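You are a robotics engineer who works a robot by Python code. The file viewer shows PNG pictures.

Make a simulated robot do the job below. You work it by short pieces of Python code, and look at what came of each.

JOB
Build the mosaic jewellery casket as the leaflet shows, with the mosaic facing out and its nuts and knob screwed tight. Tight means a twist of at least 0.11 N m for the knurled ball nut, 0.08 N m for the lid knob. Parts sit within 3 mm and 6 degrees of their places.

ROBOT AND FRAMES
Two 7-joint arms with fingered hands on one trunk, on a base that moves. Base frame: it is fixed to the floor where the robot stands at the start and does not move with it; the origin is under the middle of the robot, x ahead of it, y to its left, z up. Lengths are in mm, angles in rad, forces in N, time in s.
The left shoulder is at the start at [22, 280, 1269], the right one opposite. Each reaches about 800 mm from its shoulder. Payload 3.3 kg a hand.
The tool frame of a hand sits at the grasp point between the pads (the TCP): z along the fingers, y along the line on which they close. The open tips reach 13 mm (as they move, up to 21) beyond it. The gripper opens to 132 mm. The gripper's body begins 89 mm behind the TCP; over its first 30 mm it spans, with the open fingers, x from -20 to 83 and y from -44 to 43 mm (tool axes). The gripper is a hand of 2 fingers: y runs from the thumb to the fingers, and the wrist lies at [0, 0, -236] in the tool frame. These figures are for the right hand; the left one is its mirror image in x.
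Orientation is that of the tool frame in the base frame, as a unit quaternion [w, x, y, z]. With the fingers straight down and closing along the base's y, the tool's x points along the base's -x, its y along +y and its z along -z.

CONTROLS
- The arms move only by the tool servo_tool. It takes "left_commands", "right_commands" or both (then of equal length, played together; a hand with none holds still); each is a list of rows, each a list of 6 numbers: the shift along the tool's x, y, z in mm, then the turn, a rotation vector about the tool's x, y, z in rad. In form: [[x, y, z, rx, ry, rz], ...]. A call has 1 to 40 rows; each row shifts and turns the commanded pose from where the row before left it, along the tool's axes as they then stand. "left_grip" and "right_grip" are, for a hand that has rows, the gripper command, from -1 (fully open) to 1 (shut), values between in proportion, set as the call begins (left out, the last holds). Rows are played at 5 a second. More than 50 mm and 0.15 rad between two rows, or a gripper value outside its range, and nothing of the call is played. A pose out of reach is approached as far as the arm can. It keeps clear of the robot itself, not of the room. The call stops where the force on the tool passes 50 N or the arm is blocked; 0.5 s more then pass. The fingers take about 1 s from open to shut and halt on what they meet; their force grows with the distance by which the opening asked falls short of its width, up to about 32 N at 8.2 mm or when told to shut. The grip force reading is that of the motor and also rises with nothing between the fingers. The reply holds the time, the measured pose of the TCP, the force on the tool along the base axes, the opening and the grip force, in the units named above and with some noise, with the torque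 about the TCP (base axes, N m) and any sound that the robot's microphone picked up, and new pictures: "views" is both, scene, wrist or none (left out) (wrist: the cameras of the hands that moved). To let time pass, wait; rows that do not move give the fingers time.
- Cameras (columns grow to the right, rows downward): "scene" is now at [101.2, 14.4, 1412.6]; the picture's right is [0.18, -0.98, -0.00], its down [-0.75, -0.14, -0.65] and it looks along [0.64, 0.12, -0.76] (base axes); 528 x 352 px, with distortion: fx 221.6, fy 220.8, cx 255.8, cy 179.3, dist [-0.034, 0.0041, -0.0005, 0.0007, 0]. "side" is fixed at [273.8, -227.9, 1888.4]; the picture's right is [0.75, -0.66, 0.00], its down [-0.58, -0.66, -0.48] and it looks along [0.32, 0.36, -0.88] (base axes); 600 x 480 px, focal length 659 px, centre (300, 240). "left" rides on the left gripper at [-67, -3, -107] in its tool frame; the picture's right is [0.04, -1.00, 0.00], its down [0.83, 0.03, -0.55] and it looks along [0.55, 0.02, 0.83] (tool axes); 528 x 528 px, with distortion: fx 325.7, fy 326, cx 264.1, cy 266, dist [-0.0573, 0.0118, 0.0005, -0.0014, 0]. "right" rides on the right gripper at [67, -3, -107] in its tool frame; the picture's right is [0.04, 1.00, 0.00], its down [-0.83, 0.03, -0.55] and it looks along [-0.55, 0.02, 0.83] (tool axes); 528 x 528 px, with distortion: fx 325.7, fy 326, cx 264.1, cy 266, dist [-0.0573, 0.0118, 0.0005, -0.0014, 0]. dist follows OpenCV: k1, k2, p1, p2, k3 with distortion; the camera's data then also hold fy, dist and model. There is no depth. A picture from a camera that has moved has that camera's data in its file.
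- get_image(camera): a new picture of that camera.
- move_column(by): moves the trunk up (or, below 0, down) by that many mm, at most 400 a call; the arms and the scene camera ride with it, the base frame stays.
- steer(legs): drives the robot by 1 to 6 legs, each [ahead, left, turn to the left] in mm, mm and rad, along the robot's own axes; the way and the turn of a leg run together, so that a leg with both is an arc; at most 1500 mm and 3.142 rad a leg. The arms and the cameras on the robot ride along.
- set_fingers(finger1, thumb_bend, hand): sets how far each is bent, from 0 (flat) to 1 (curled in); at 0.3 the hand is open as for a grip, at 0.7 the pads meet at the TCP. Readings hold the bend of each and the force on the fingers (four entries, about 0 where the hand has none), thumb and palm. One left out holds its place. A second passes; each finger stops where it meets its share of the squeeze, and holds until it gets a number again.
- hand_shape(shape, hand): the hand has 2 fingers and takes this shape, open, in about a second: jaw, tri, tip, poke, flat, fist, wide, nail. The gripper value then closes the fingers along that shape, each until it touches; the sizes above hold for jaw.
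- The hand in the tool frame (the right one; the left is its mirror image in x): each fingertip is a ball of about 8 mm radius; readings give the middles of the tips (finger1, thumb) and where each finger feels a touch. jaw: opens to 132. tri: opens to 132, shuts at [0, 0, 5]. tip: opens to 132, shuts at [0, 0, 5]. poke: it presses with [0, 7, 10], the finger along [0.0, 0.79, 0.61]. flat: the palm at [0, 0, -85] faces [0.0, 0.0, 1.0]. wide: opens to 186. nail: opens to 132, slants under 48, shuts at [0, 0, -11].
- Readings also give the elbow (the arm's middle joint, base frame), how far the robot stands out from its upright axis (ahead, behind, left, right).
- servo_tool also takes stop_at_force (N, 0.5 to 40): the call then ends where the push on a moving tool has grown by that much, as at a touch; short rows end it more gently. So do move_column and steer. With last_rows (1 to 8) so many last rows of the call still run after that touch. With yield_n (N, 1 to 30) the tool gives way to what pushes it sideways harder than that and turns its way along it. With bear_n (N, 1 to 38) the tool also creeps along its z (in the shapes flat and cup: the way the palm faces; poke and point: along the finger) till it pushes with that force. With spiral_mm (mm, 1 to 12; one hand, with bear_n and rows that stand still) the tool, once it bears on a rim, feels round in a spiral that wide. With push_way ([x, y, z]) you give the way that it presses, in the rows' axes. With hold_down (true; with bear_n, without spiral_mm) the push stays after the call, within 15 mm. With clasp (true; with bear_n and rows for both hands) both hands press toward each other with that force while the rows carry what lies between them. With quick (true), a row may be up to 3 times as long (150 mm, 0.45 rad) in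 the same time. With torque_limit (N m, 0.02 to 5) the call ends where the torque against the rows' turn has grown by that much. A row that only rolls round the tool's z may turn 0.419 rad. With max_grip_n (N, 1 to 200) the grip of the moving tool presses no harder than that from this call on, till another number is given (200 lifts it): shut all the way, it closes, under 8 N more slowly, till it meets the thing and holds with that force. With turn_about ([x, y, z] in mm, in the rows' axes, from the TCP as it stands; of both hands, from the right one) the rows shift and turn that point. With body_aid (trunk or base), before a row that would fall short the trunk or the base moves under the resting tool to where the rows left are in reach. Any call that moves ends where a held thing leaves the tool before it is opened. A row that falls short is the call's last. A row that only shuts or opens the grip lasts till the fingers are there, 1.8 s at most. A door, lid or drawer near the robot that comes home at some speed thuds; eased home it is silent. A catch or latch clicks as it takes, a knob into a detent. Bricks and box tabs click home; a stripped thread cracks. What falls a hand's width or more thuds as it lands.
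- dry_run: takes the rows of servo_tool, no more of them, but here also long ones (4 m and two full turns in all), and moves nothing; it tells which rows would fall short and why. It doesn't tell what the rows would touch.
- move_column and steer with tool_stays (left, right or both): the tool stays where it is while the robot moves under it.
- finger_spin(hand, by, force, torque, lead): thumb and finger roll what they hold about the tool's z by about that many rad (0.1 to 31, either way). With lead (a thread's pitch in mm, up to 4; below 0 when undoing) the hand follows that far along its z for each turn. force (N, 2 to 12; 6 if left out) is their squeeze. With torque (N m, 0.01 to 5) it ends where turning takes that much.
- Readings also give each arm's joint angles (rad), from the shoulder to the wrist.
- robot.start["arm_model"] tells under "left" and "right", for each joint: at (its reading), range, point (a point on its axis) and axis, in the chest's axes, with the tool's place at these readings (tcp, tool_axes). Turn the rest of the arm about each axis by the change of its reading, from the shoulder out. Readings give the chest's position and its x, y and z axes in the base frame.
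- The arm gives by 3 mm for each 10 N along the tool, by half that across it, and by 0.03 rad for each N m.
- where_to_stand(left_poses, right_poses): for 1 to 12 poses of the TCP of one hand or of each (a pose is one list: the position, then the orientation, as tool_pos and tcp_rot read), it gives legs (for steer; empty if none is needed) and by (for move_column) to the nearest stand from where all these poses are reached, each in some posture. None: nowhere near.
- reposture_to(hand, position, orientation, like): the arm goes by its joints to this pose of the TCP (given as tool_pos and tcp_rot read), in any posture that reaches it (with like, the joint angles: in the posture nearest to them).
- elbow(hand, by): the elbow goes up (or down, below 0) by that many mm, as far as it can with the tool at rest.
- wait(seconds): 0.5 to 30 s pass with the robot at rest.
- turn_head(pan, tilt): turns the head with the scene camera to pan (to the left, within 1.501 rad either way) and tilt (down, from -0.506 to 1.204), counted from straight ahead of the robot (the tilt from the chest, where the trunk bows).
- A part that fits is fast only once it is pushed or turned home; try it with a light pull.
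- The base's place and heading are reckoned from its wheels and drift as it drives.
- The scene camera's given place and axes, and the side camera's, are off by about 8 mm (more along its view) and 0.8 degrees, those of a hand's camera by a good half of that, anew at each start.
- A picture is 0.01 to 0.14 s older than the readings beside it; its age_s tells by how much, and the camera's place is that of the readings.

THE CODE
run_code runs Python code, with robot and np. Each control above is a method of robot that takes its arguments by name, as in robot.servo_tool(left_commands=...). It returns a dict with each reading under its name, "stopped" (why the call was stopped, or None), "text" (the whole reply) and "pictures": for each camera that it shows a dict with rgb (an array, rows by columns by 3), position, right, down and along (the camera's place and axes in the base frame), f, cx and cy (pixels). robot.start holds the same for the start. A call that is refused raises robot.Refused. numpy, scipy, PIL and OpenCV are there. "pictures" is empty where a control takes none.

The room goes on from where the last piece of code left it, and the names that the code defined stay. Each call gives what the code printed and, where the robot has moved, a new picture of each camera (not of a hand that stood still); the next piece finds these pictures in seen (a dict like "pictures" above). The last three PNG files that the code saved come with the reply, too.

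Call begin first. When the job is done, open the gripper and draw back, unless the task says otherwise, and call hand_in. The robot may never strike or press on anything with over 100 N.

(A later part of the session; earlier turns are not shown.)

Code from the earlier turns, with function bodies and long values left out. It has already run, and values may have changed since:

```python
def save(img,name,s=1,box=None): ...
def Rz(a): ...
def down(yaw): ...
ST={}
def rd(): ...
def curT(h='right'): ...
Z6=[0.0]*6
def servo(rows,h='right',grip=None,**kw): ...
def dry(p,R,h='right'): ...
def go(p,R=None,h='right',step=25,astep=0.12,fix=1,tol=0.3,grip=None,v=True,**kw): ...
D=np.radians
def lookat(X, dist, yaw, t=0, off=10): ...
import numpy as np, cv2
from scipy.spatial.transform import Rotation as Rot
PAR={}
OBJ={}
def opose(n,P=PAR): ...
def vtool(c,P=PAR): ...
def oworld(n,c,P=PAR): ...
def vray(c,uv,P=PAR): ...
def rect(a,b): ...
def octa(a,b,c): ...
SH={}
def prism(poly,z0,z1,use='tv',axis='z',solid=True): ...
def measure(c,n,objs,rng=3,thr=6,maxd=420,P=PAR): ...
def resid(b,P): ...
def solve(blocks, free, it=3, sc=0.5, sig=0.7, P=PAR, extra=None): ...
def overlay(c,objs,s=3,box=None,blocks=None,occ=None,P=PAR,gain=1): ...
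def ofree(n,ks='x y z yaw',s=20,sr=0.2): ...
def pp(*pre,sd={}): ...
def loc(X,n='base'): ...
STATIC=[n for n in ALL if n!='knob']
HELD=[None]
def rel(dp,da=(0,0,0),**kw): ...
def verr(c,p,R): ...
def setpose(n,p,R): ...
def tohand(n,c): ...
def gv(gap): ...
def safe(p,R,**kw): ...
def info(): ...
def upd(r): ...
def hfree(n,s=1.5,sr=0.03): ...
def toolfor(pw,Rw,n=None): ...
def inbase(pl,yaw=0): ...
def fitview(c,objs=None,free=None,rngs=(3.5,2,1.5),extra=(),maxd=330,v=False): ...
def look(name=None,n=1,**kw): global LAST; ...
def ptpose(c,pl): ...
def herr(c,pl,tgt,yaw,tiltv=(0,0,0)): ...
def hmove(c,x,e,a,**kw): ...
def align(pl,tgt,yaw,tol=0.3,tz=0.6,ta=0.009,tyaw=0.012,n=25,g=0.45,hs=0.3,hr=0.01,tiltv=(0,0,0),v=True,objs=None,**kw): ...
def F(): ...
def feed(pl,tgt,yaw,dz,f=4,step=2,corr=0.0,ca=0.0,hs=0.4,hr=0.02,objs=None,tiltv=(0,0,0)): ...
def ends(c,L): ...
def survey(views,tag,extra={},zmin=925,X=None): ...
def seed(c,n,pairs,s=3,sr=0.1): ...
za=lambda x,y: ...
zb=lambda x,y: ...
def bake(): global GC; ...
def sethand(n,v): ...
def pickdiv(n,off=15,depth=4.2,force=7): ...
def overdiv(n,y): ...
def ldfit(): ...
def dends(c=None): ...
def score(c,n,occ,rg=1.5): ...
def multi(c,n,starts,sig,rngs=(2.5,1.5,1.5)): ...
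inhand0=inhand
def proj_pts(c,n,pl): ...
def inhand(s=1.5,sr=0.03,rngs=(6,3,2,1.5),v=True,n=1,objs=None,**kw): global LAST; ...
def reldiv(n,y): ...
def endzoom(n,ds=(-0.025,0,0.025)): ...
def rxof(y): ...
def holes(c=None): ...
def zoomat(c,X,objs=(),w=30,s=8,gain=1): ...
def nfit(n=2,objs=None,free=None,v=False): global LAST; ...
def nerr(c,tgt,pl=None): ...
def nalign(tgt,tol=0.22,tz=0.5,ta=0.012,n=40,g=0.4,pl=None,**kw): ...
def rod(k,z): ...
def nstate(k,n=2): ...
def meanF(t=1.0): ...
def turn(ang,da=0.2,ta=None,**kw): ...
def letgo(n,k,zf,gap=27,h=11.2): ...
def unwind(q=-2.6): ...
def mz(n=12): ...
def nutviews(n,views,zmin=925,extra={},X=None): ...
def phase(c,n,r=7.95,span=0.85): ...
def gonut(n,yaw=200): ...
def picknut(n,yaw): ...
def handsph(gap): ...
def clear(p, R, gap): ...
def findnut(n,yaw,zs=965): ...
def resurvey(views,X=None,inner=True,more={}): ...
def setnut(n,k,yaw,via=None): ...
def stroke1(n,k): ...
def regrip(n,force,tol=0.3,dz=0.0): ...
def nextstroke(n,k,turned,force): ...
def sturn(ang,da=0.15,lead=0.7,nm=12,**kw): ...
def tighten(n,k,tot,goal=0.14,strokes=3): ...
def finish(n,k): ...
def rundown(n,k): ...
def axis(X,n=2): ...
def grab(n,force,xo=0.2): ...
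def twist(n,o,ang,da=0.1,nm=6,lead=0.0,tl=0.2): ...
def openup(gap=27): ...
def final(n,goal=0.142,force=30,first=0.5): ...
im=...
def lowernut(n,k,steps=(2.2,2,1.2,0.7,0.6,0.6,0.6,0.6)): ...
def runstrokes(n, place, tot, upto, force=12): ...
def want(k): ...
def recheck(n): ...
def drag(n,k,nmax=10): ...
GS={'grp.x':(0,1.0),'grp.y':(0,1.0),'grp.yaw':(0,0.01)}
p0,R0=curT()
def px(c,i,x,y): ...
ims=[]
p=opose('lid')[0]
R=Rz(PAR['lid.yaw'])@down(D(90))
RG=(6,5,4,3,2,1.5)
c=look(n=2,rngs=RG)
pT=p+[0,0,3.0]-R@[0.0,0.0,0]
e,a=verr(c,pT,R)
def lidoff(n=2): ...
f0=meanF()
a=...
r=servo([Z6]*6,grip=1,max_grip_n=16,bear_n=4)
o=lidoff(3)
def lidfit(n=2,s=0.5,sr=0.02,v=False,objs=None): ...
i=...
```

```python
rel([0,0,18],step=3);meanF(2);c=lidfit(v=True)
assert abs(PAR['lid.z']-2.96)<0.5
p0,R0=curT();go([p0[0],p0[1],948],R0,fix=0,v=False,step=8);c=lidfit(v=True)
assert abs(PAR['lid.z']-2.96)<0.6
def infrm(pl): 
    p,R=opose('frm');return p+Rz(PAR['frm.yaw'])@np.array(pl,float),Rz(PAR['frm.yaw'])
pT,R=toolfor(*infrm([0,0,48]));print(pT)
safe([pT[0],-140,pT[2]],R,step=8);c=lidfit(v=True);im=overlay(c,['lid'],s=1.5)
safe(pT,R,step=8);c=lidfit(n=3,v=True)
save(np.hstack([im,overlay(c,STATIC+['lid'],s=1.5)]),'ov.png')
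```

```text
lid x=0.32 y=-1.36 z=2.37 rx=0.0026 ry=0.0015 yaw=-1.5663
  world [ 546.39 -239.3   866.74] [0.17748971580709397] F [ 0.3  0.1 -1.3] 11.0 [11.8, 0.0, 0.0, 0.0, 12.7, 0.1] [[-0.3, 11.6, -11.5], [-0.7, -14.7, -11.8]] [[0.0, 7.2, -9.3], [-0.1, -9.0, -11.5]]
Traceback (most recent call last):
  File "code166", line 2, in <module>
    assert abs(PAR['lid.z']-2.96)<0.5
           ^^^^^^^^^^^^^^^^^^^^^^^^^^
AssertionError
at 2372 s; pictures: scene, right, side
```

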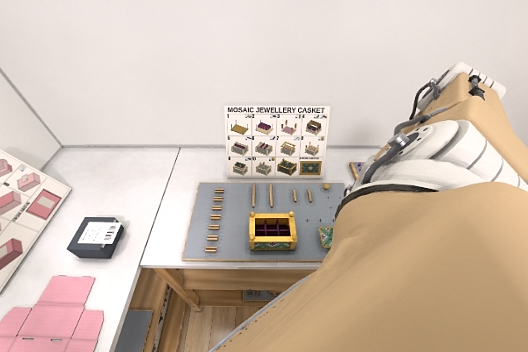

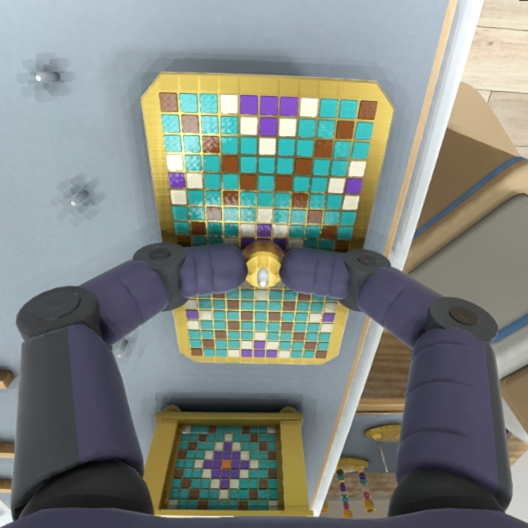

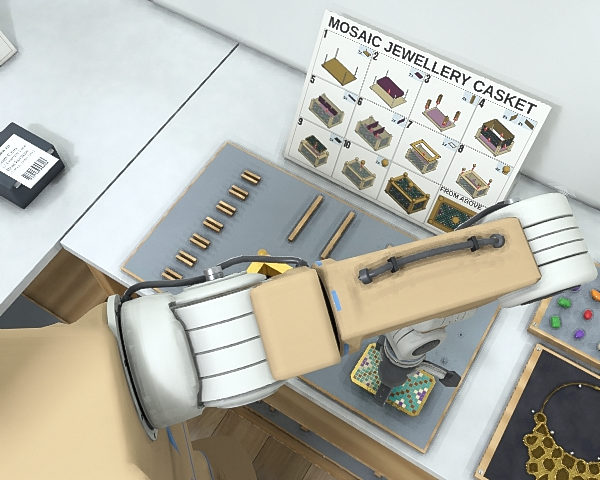

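```python
c0=LAST
rel([0,0,-10],step=2);meanF(1);lidfit(n=3,v=True)
for d in([0,0,8],[0,0,-8],[0,12,0],[0,-12,0],[0,0,8],[0,0,-8]):
    rel(d,step=4);meanF(1.5);c=lidfit(n=3,v=True)
save(np.hstack([overlay(x,[],s=7,box=(210,225,320,310),gain=1.2) for x in(c0,c)]),'ov.png')
```

```text
lid x=0.33 y=-1.38 z=2.35 rx=0.0045 ry=0.0038 yaw=-1.5662
  world [ 546.25 -238.93  857.56] [0.16431737358845647] F [ 0.2  0.  -1.6] 11.0 [11.9, 0.0, 0.1, 0.0, 12.5, 0.0] [[-0.3, 11.6, -11.5], [0.4, -15.3, -10.8]] [[0.3, 6.3, -9.1], [-0.1, -9.2, -11.6]]
lid x=0.34 y=-1.30 z=2.36 rx=-0.0026 ry=0.0028 yaw=-1.5653
  world [ 545.75 -239.2   865.63] [0.1895231810174403] F [ 0.1 -0.  -1.5] 11.0 [12.5, 0.0, 0.0, 0.0, 13.0, 0.0] [[-0.3, 11.6, -11.5], [-0.4, -15.0, -11.7]] [[-1.0, 6.5, -9.0], [-0.2, -9.3, -11.3]]
lid x=0.34 y=-1.29 z=2.41 rx=-0.0028 ry=0.0041 yaw=-1.5655
  world [ 545.62 -239.88  857.41] [0.16950465663061248] F [ 0.1  0.1 -1.5] 11.0 [12.6, 0.0, 0.0, 0.0, 12.9, 0.0] [[-0.3, 11.6, -11.5], [-0.4, -15.0, -11.7]] [[-0.6, 7.0, -9.2], [-0.2, -8.9, -11.0]]
lid x=0.32 y=-1.26 z=2.52 rx=-0.0030 ry=0.0058 yaw=-1.5662
  world [ 545.73 -227.17  857.76] [0.13642668795378474] F [-0.2  0.  -1.5] 11.0 [12.5, 0.0, 0.0, 0.0, 13.0, 0.0] [[-0.3, 11.6, -11.5], [-0.4, -15.0, -11.7]] [[0.6, 6.1, -9.2], [0.2, -8.6, -10.6]]
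lid x=0.34 y=-1.28 z=2.39 rx=-0.0056 ry=0.0049 yaw=-1.5655
  world [ 545.89 -240.12  858.13] [0.15988264117987333] F [ 0.1  0.  -1.6] 11.0 [12.3, 0.1, 0.0, 0.0, 12.6, 0.1] [[-0.3, 11.6, -11.5], [-0.4, -15.0, -11.7]] [[-0.1, 7.8, -9.1], [-0.3, -8.7, -11.4]]
lid x=0.34 y=-1.28 z=2.33 rx=-0.0055 ry=0.0038 yaw=-1.5652
  world [ 545.71 -239.68  865.06] [0.20254671875568353] F [-0.  -0.  -1.3] 11.0 [12.3, 0.0, 0.0, 0.0, 12.6, 0.1] [[-0.3, 11.6, -11.5], [-0.4, -15.0, -11.7]] [[0.2, 7.2, -9.0], [0.4, -9.2, -10.0]]
lid x=0.34 y=-1.17 z=2.51 rx=-0.0210 ry=0.0030 yaw=-1.5657
  world [ 545.63 -239.45  856.77] [0.1518382570126508] F [ 0.2  0.  -1.6] 10.9 [13.0, 0.0, 0.0, 0.1, 13.1, 0.0] [[0.7, 14.0, -10.2], [-0.4, -15.0, -11.7]] [[-0.3, 6.7, -9.3], [0.1, -8.0, -9.6]]
at 2388 s; pictures: scene, right, side, ov.png
```

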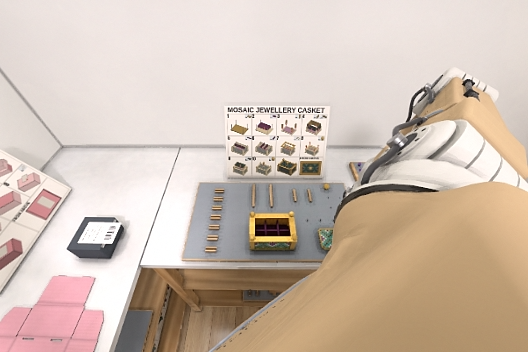

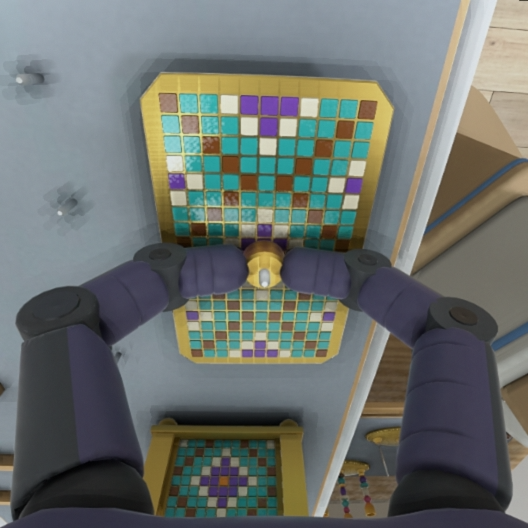

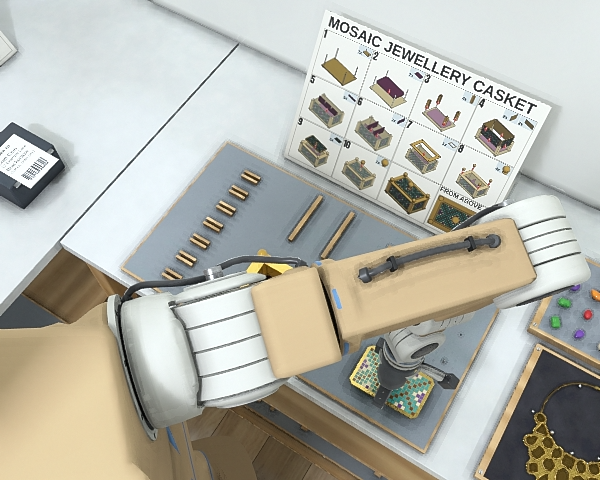

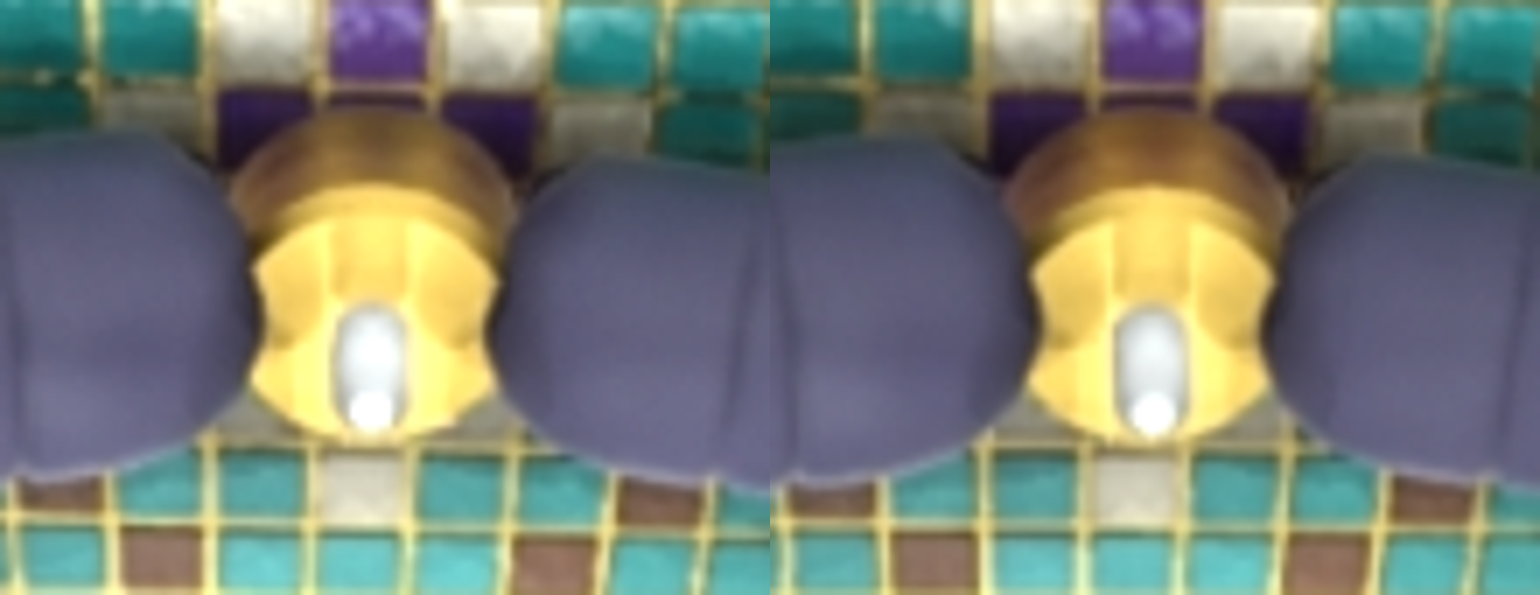

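```python
def infrm(pl): 
    p,R=opose('frm');return p+Rz(PAR['frm.yaw'])@np.array(pl,float),Rz(PAR['frm.yaw'])
p0,R0=curT();go([p0[0],p0[1],900],R0,fix=0,v=False,step=5);c=lidfit(v=True)
assert PAR['lid.z']>1.8
go([p0[0],p0[1],948],R0,fix=0,v=False,step=5);c=lidfit(v=True)
assert PAR['lid.z']>1.8
pT,R=toolfor(*infrm([0,0,48]));print(pT)
safe([pT[0],-140,pT[2]],R,step=6);c=lidfit(v=True);im=overlay(c,['lid'],s=1.5)
c=look(n=3,rngs=RG,free=GS);bake()
pT,R=toolfor(*infrm([0,0,48]))
safe(pT,R,step=6);c=lidfit(n=3,v=True)
save(np.hstack([im,overlay(c,STATIC+['lid'],s=1.5)]),'ov.png')
```

```text
lid x=0.64 y=-1.16 z=2.17 rx=-0.0229 ry=0.0016 yaw=-1.5657
  world [ 546.82 -238.38  902.77] [0.15146903524767813] F [ 0.9 -0.5 -2. ] 10.9 [12.9, 0.1, 0.1, 0.0, 13.0, 0.1] [[0.7, 14.0, -10.2], [-0.4, -15.0, -11.7]] [[0.2, 7.0, -10.7], [0.2, -9.5, -9.8]]
lid x=0.59 y=-1.10 z=2.27 rx=-0.0239 ry=0.0071 yaw=-1.5672
  world [ 545.41 -241.25  949.53] [0.16750512365291603] F [ 0.   0.7 -1.1] 10.9 [13.0, 0.0, 0.1, 0.0, 13.0, 0.0] [[0.7, 14.0, -10.2], [-0.4, -15.0, -11.7]] [[0.6, 7.4, -9.6], [0.4, -9.3, -9.6]]
[556.18 -15.99 947.48]
lid x=0.65 y=-1.06 z=2.17 rx=-0.0276 ry=0.0110 yaw=-1.5683
  world [ 555.8  -138.04  949.22] [0.260272424683478] F [-0.  -0.5 -1.1] 10.9 [12.8, 0.1, 0.1, 0.1, 12.8, 0.0] [[0.7, 14.0, -10.2], [0.2, -13.9, -11.9]] [[-0.3, 6.9, -10.4], [0.2, -9.2, -11.0]]
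grp -0.058753020575132625 -1.0412259837285966 -0.001856957421782029
lid x=0.55 y=-1.13 z=2.18 rx=-0.0243 ry=0.0145 yaw=-1.5695
  world [557.01 -14.86 950.54] [0.18382514010962217] F [ 0.7  0.7 -1.1] 10.7 [13.1, 0.0, 0.0, 0.0, 13.1, 0.0] [[-0.1, 12.5, -11.3], [0.2, -13.9, -11.9]] [[-0.1, 6.6, -10.3], [-0.2, -9.1, -11.8]]
at 2401 s; pictures: scene, right, side, ov.png
```

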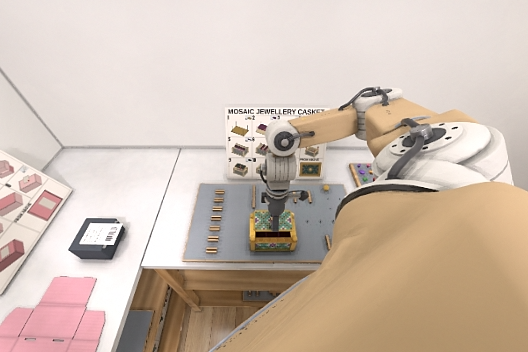

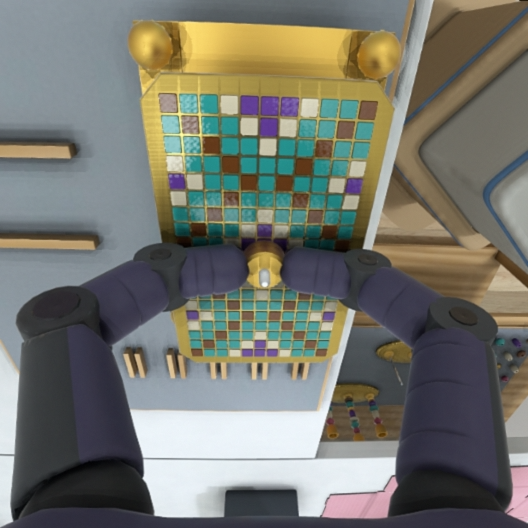

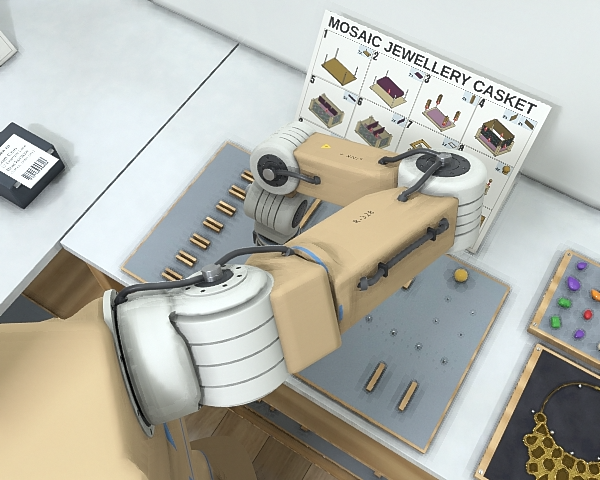

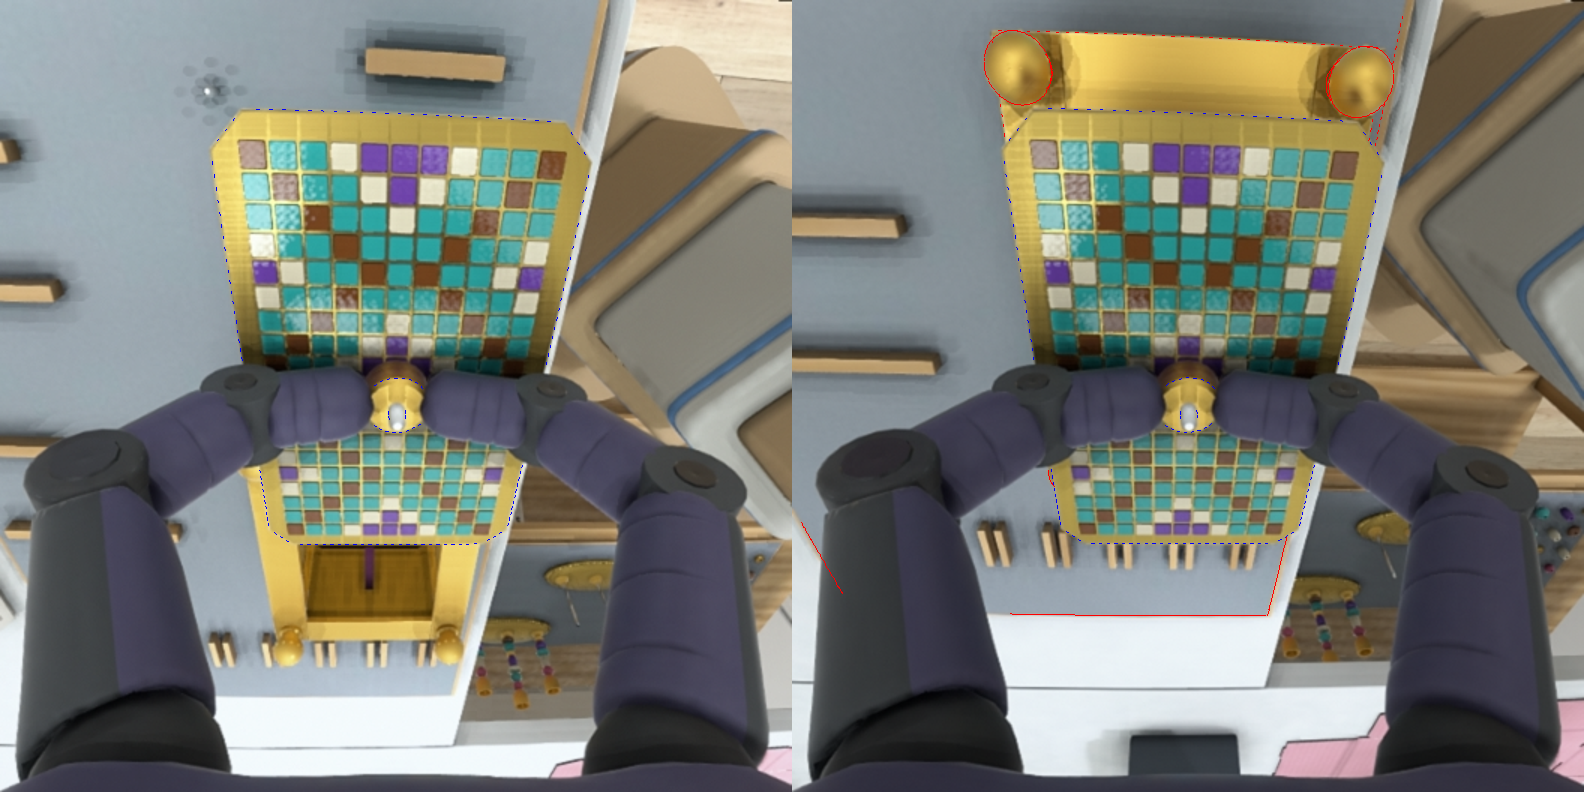

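```python
c=LAST
def onlid(uv,z=0.5):
    p,R=oworld('lid',c);o,d=vray(c,uv);o=(o-p)@R;d=d@R;return o+d*(z-o[2])/d[2]
print([onlid(q).round(1) for q in((158.5,93),(377.5,101),(189.5,355),(328,358))])
PAR['LID.ma'],PAR['LID.mb']=32.6,55.8
SH['lid']=lambda P:[prism(octa(P['LID.a'],P['LID.b'],P['LID.c']),-P['LID.t'],0,'s'),('circ',(0,0,P['LID.h']),P['LID.r']),('cyl',0,0,1.0,P['LID.h']-0.3,P['LID.r']),('cyl',0,0,P['LID.h']+0.5,P['LID.s']-1.2,1.95),prism(rect(P['LID.ma'],P['LID.mb']),0.3,0.5,'t',solid=False)]
occ=c['occ']
for rg in(3,2,1.5,1.5):
    b=measure(c,'lid',occ,rg,maxd=330);solve([b],{'LID.ma':(None,1),'LID.mb':(None,1),**hfree('lid',0.2,0.003)},2,sc=max(0.4,rg/3))
print(PAR['LID.ma'],PAR['LID.mb']);pp('lid')
TL=loc(opose('frm')[0])*[1,1,0];YL=PAR['frm.yaw']-PAR['base.yaw'];ZF=loc(opose('frm')[0])[2];print(TL,YL,ZF)
inhand_=inhand
def inhand(s=1.5,sr=0.03,rngs=(6,3,2,1.5),v=True,n=1,objs=None,**kw): return inhand0(s,sr,rngs,v,max(n,2),objs,vr=RG,**kw)
PLD=[0,0,0]
c=align(PLD,TL+[0,0,ZF+32],YL,tol=0.8,tz=2,ta=0.008,tyaw=0.006,hs=0.3,hr=0.01,n=10)
e,a,x=herr(c,PLD,TL+[0,0,ZF+12],YL);r=hmove(c,x,e,a*0,step=3,stop_at_force=2)
c=align(PLD,TL+[0,0,ZF+9.5],YL,tol=0.25,tz=0.7,ta=0.007,tyaw=0.003,hs=0.3,hr=0.01,n=40,g=0.4,stop_at_force=2);print(c['ok'],c['hres'],{b['n']:(len(b['i']),float(np.median(np.abs(resid(b,PAR))).round(2))) for b in c['B']})
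save(overlay(c,STATIC+['lid'],s=2),'ov.png')
```

```text
[array([ 32.2, -55.8,   0.5]), array([-32.2, -56. ,   0.5]), array([33.1, 55.6,  0.5]), array([-33.9,  57.7,   0.5])]
32.32967114426532 55.98135407631542
lid x=0.58 y=-1.11 z=2.21 rx=-0.0241 ry=0.0144 yaw=-1.5683
[0.09 0.52 0.  ] -0.0010610803261863894 59.24345104438112
align [1.61, 1.62, 0.2] [ 0.13 -0.15 -0.64] [ 5.8  3.3 -0.1]
lid x=0.54 y=-1.11 z=2.32 rx=-0.0229 ry=0.0146 yaw=-1.5676
align [0.7, 0.5, 0.49, 0.69, 0.81, 0.5, 0.23] [-0.21 -0.08 -0.24] [ 1.4  2.2 -0.8]
lid x=0.50 y=-1.12 z=2.37 rx=-0.0229 ry=0.0182 yaw=-1.5677
True [0.276591400211857] {'mat': (29, 0.17), 'frm': (150, 0.14), 'nut2': (77, 0.44), 'nut4': (74, 0.29), 'nut3': (69, 0.32), 'nut1': (76, 0.37), 'lid': (248, 0.28)}
at 2407 s; pictures: scene, right, side, ov.png
```

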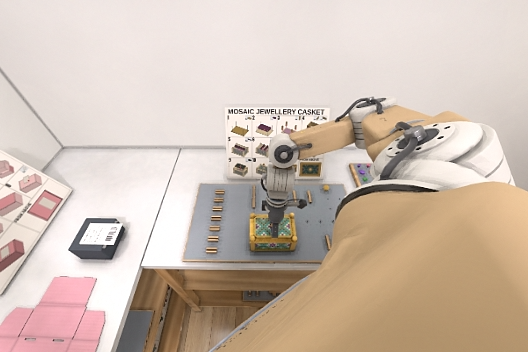

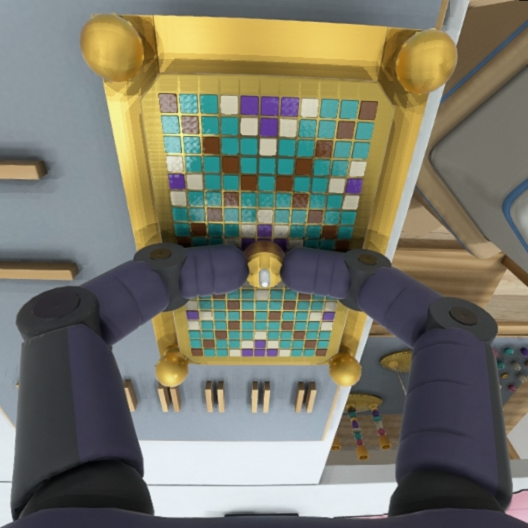

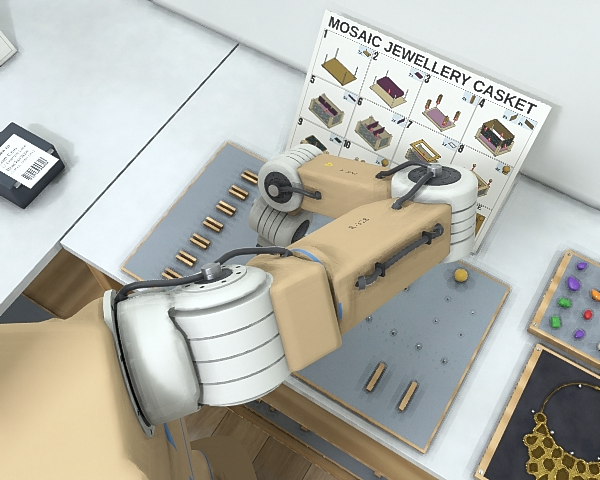

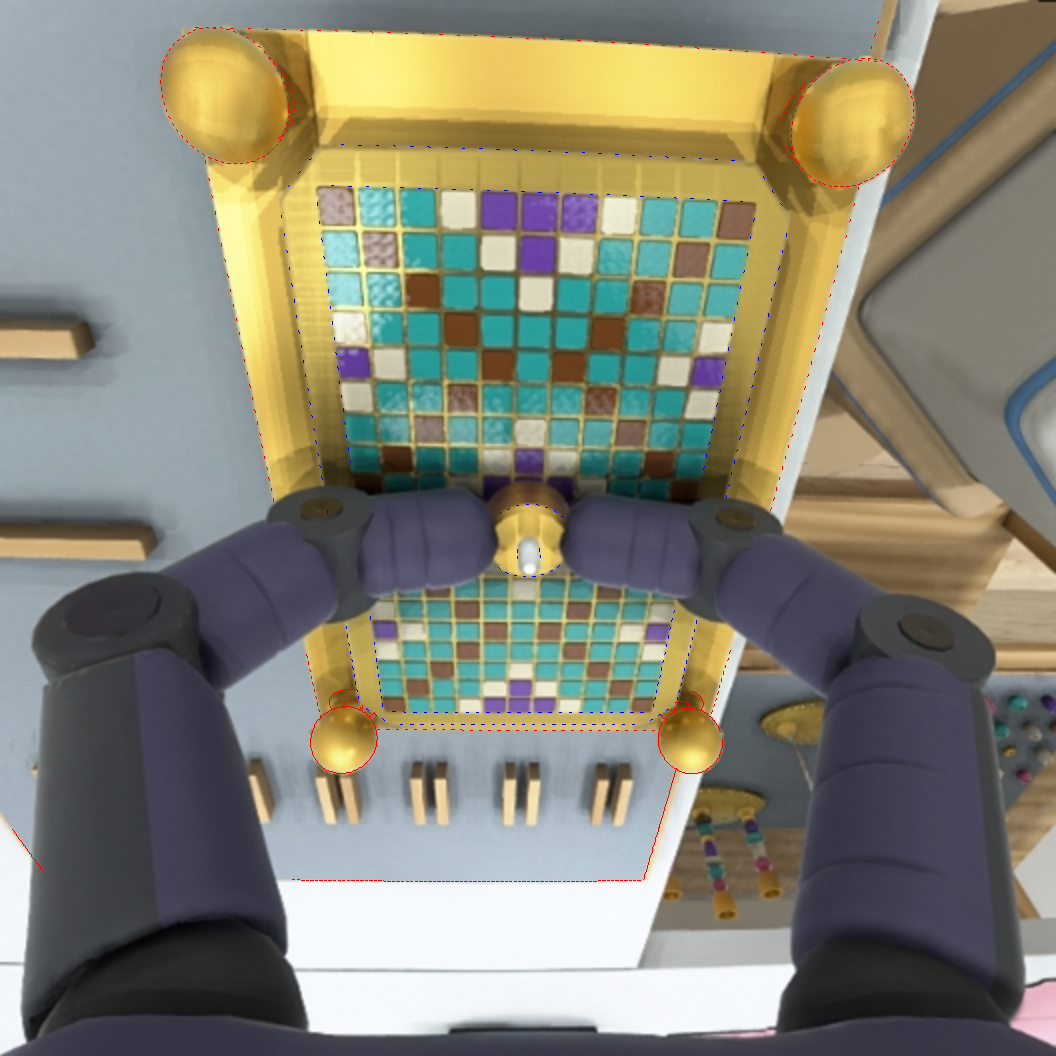

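```python
f0=meanF();print(f0)
for dz in(2.5,1.5,1.2,1.0,0.8,0.8,0.8,0.8,0.8):
    st=feed(PLD,TL,YL,dz,f=2.5,step=0.6,corr=0.5,hs=0.3,hr=0.01);f=meanF(0.6);z=ptpose(LAST,PLD)[2]-ZF;print('   z over frame',round(z,2),(f-f0).round(1))
    if f[2]-f0[2]>2.2: break
print([ptpose(LAST,[38*a,61*b,0]).round(1) for a in(-1,1) for b in(-1,1)])
save(overlay(LAST,STATIC+['lid'],s=2),'ov.png')
```

```text
[ 0.3  -0.13 -1.4 ]
pt [ 0.39  0.29 65.32] ang [-0. -2.  0.] F [-0.1  0.3 -1.7] inhand [    0.6    -1.1     2.2   -22.5    17.1 -1568. ]
   z over frame 6.08 [-0.8  0.1 -0.3]
pt [-0.2   0.12 64.57] ang [ 0. -2.  0.] F [-0.2 -0.4 -1.9] inhand [    0.7    -1.1     2.2   -22.2    16.7 -1568.1]
   z over frame 5.32 [-0.3  0.3  0. ]
pt [ 0.69  1.27 62.12] ang [1. 2. 1.] F [ 0.3  0.3 -0.7] inhand [    0.6    -1.5     1.2   -16.8    15.5 -1567.1]
   z over frame 2.88 [-0.5  0.5  0.9]
pt [ 0.66  1.   61.95] ang [ 2. -0.  2.] F [0.2 1.  1. ] inhand [    0.6    -1.5     1.2   -19.6    14.9 -1566.4]
   z over frame 2.71 [-0.8  0.8  2.1]
pt [ 0.03  0.53 61.91] ang [2. 1. 3.] F [0.6 0.8 3. ] inhand [    0.6    -1.5     1.2   -18.6    15.1 -1565.2]
   z over frame 2.66 [0.3 1.1 5.4]
[array([-37.8, -60.6,  61.8]), array([-38.1,  61.4,  62.1]), array([ 38.2, -60.4,  61.7]), array([37.9, 61.6, 62. ])]
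at 2418 s; pictures: scene, right, side, ov.png
```

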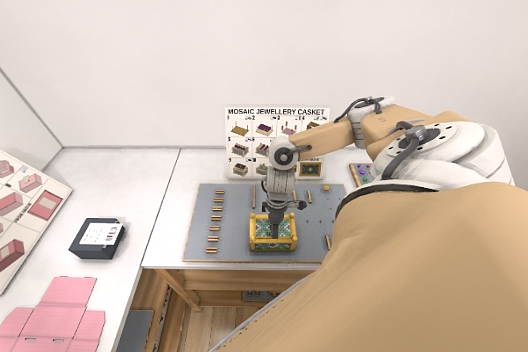

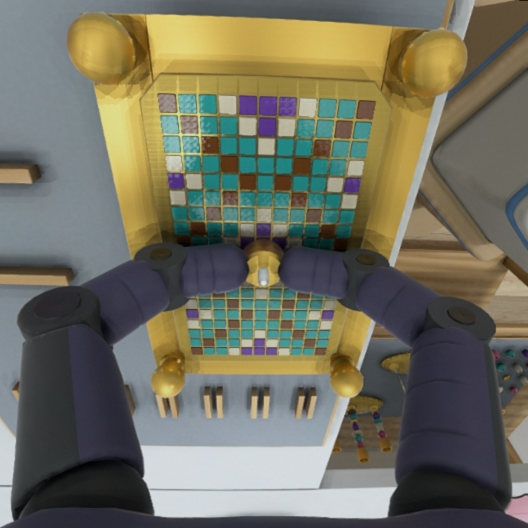

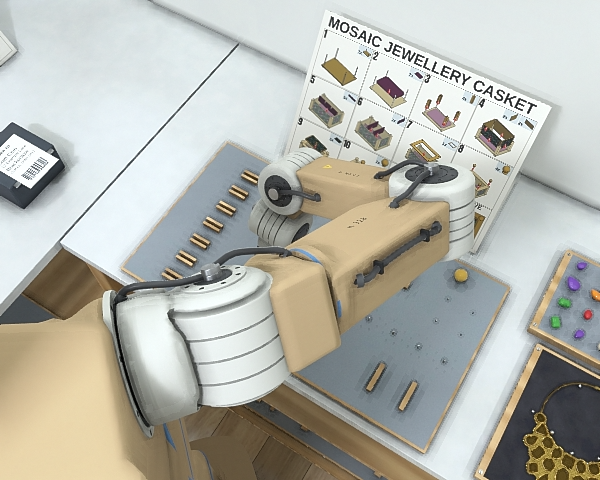

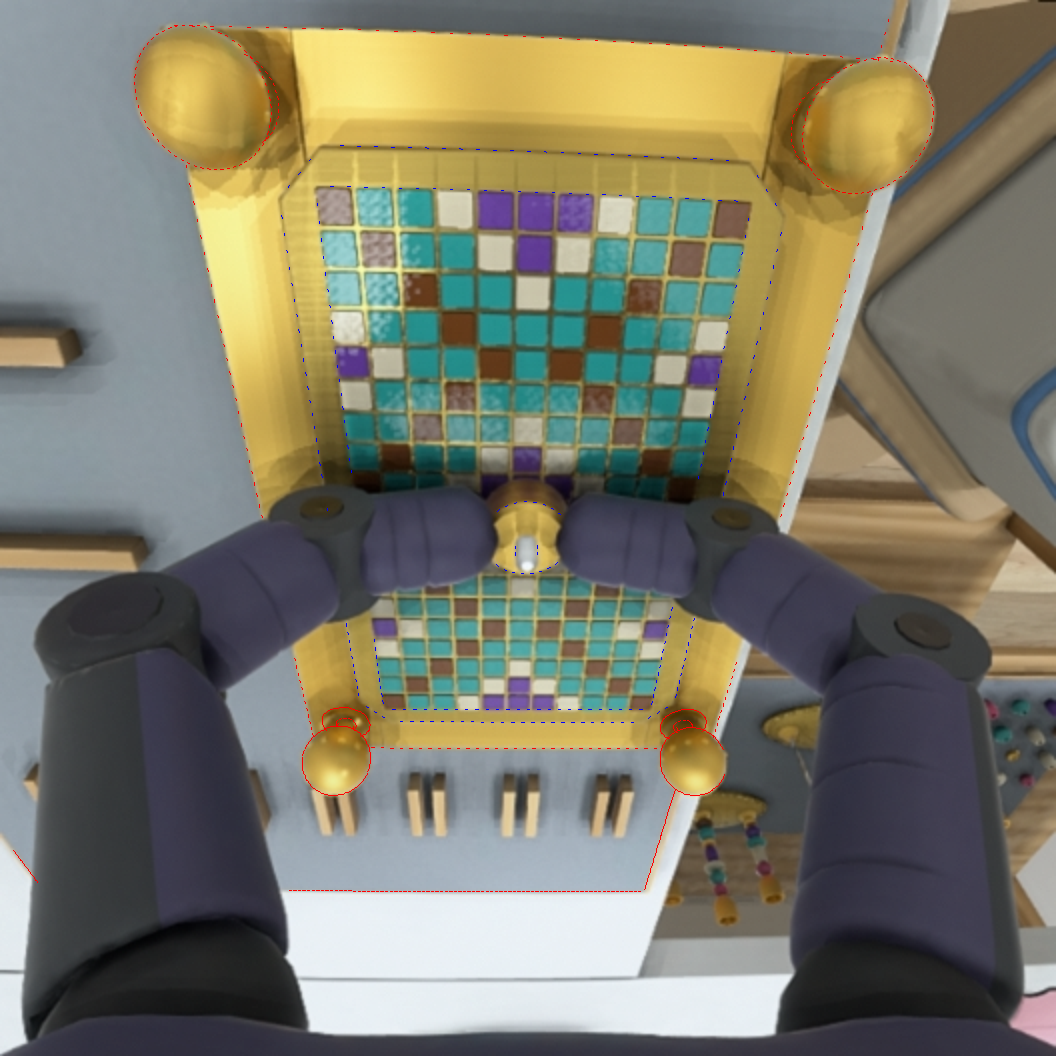

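```python
pw,Rw=oworld('lid',LAST)
rel([0,0,0.8],step=0.4);servo([Z6]*4,grip=gv(27),max_grip_n=200)
OBJ['lid']['hand']=False;HELD[0]=None;setpose('lid',pw,Rw);OBJ['lid']['grp']=True;STATIC.append('lid')
rel([0,0,12],step=3);p0,R0=curT();safe([p0[0],p0[1],975],R0,step=10)
r=robot.hand_shape(shape='tip',hand='right');upd(r);servo([Z6]*3,grip=gv(36));info()
inhand=inhand_
for n in('ld','sd1','sd2','pad'): STATIC.remove(n)
more=ofree('lid','x y z rx ry yaw',s=0.7,sr=0.01)
V=resurvey([(200,90,5,10),(200,20,10,10),(200,160,10,10),(200,225,10,10)],X=inbase([0,0,62])[0],inner=False,more=more)
print(loc(opose('lid')[0]),PAR['lid.rx'],PAR['lid.ry'],PAR['lid.yaw']-PAR['base.yaw'])
save(np.hstack([overlay(c,[o for o in STATIC if o!='mat'],s=2,box=(70,0,470,380)) for c in V[1:3]]),'ov.png')
```

```text
t 2427.4 pos [555.48 -17.75 975.  ] F [ 0.5   0.27 -0.2 ] gap 33.7 gf 0.1 tips [[0.3, 24.8, 5.3], [-0.2, -25.9, 4.5]] ff [0.0, 0.0, 0.0, 0.0, 0.1, 0.0] q [ 0.96  1.19 -1.35  2.08 -1.34 -0.35  0.11] []
n 4360 mad px 0.226
grp 0.14510117046394427 -0.350362415826142 -0.000398583326483369
frm [ 0.08  0.51 59.15] [ 1.  1. -1.]
base x=557.33 y=-17.28 z=842.49 rx=0.0000 ry=0.0000 yaw=0.0407
[ 0.13  0.26 62.3 ] -0.0005149674037330883 -0.0012399443706655204 0.0031874809076825397
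at 2444 s; pictures: scene, right, side, ov.png
```

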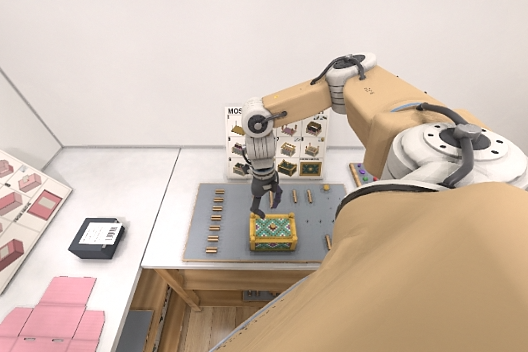

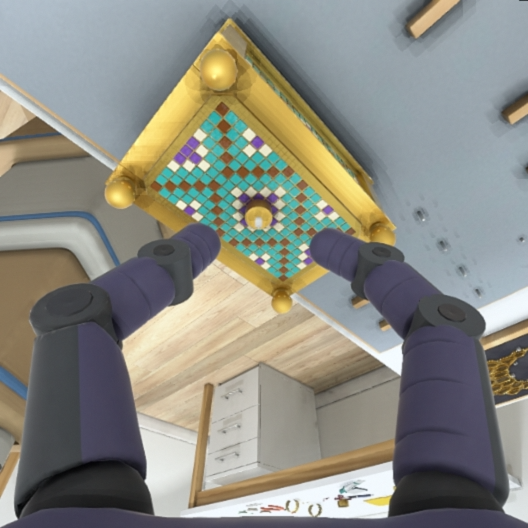

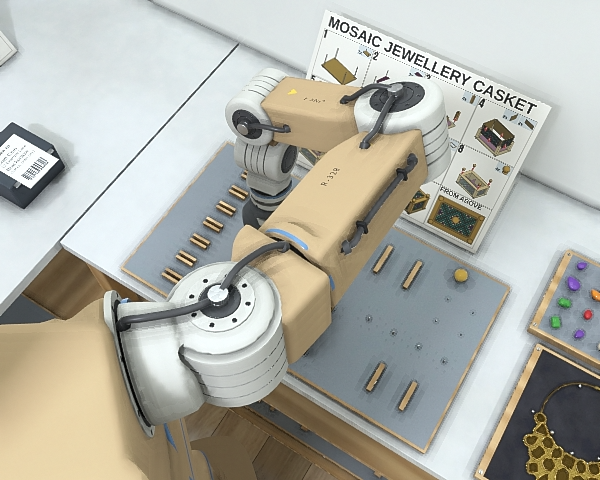

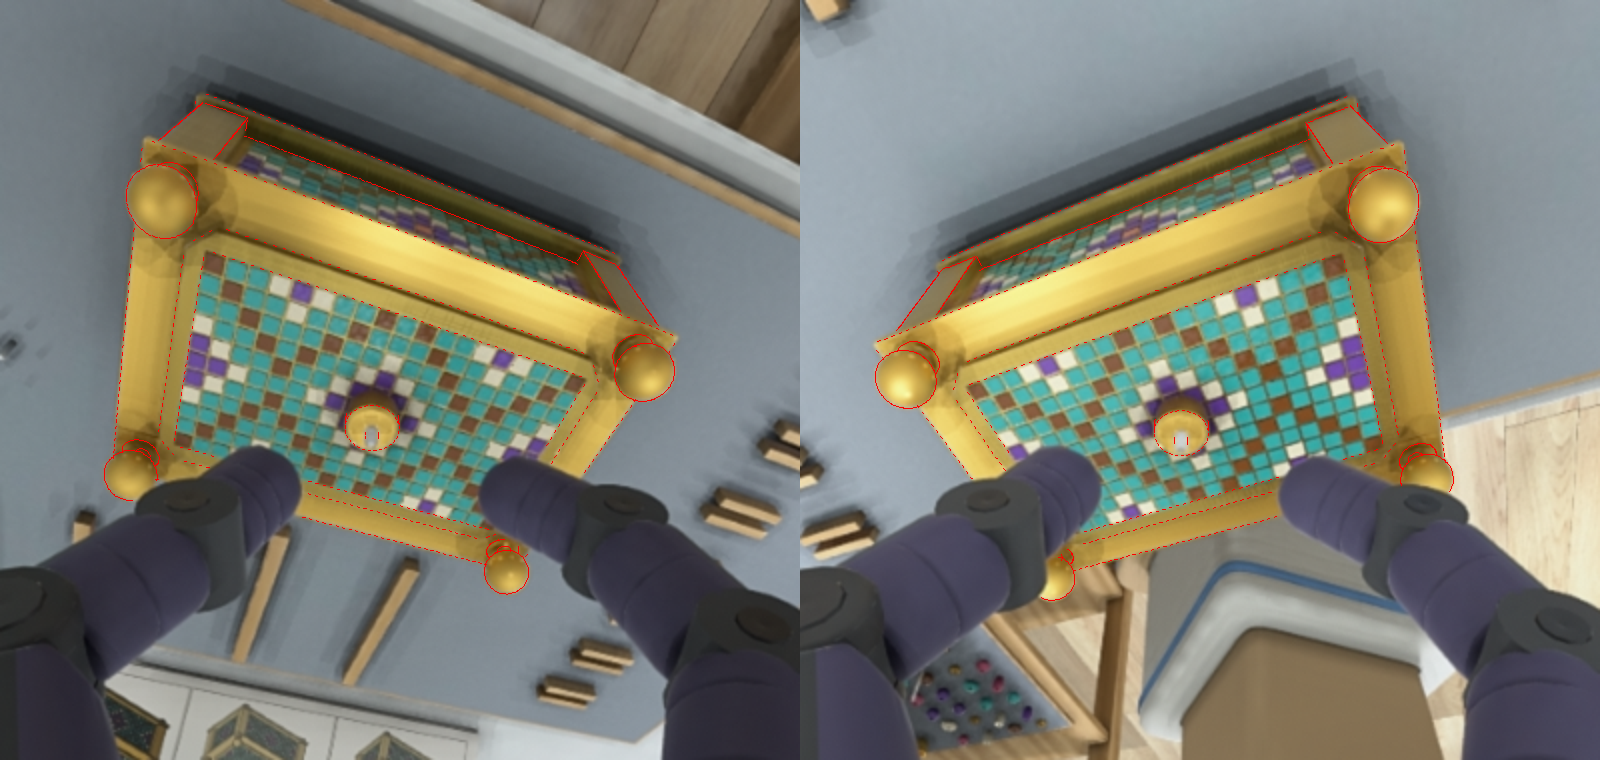

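```python
p0,R0=curT();safe([p0[0],p0[1],1050],R0,step=15)
safe([600,-120,1050],down(D(130)),step=15,astep=0.1)
r=robot.move_column(by=-70);upd(r);print(ST['chest position'],curT()[0])
servo([Z6]*3,grip=gv(60))
safe([740,-235,975],down(D(60)),step=15,astep=0.1);info()
X=np.array([785.3,-245.8,843.5]);KV=[]
for i,(dist,yaw,t,off) in enumerate([(175,60,20,12),(175,10,28,12),(170,-25,10,12),(170,90,5,12)]):
    p,R=lookat(X,dist,yaw,t,off)
    t_=dry(p,R)['text'].split('\n')[0]
    if 'short' in t_: print('skip',p,t_[:250]);continue
    r=go(p,R,fix=0,v=False,step=10,astep=0.08,stop_at_force=5)
    if r['stopped']: break
    rd();KV.append(look(n=5,rngs=RG));print(p,ST['right_joint angles'])
save(np.hstack([zoomat(c,X,['knob'],w=45,s=5) for c in KV]),'ov.png')
```

```text
[89.9, 46.6, 1330.1] [ 600.46 -118.81  979.2 ]
t 2455.0 pos [ 740.56 -234.5   975.9 ] F [ 0.55 -0.26 -0.4 ] gap 59.2 gf 0.1 tips [[-0.2, 37.7, 5.3], [-0.1, -38.7, 4.8]] ff [0.0, 0.1, 0.2, 0.0, 0.0, 0.0] q [ 1.12  1.65 -1.39  1.37 -1.31  0.09 -0.41] []
[ 774.5  -258.51  896.94] [0.934, 1.655, -1.899, 1.201, -0.29, 0.478, -0.295]
[ 761.46 -246.96  894.13] [1.007, 1.775, -1.97, 1.714, -0.201, -0.29, 0.571]
[ 782.7  -241.28  894.71] [1.133, 1.518, -1.728, 1.279, -0.908, -0.021, 1.14]
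[ 782.3  -245.58  894.89] [1.14, 1.407, -1.78, 0.866, -0.965, 0.419, -1.091]
at 2472 s; pictures: scene, right, left, side, ov.png
```

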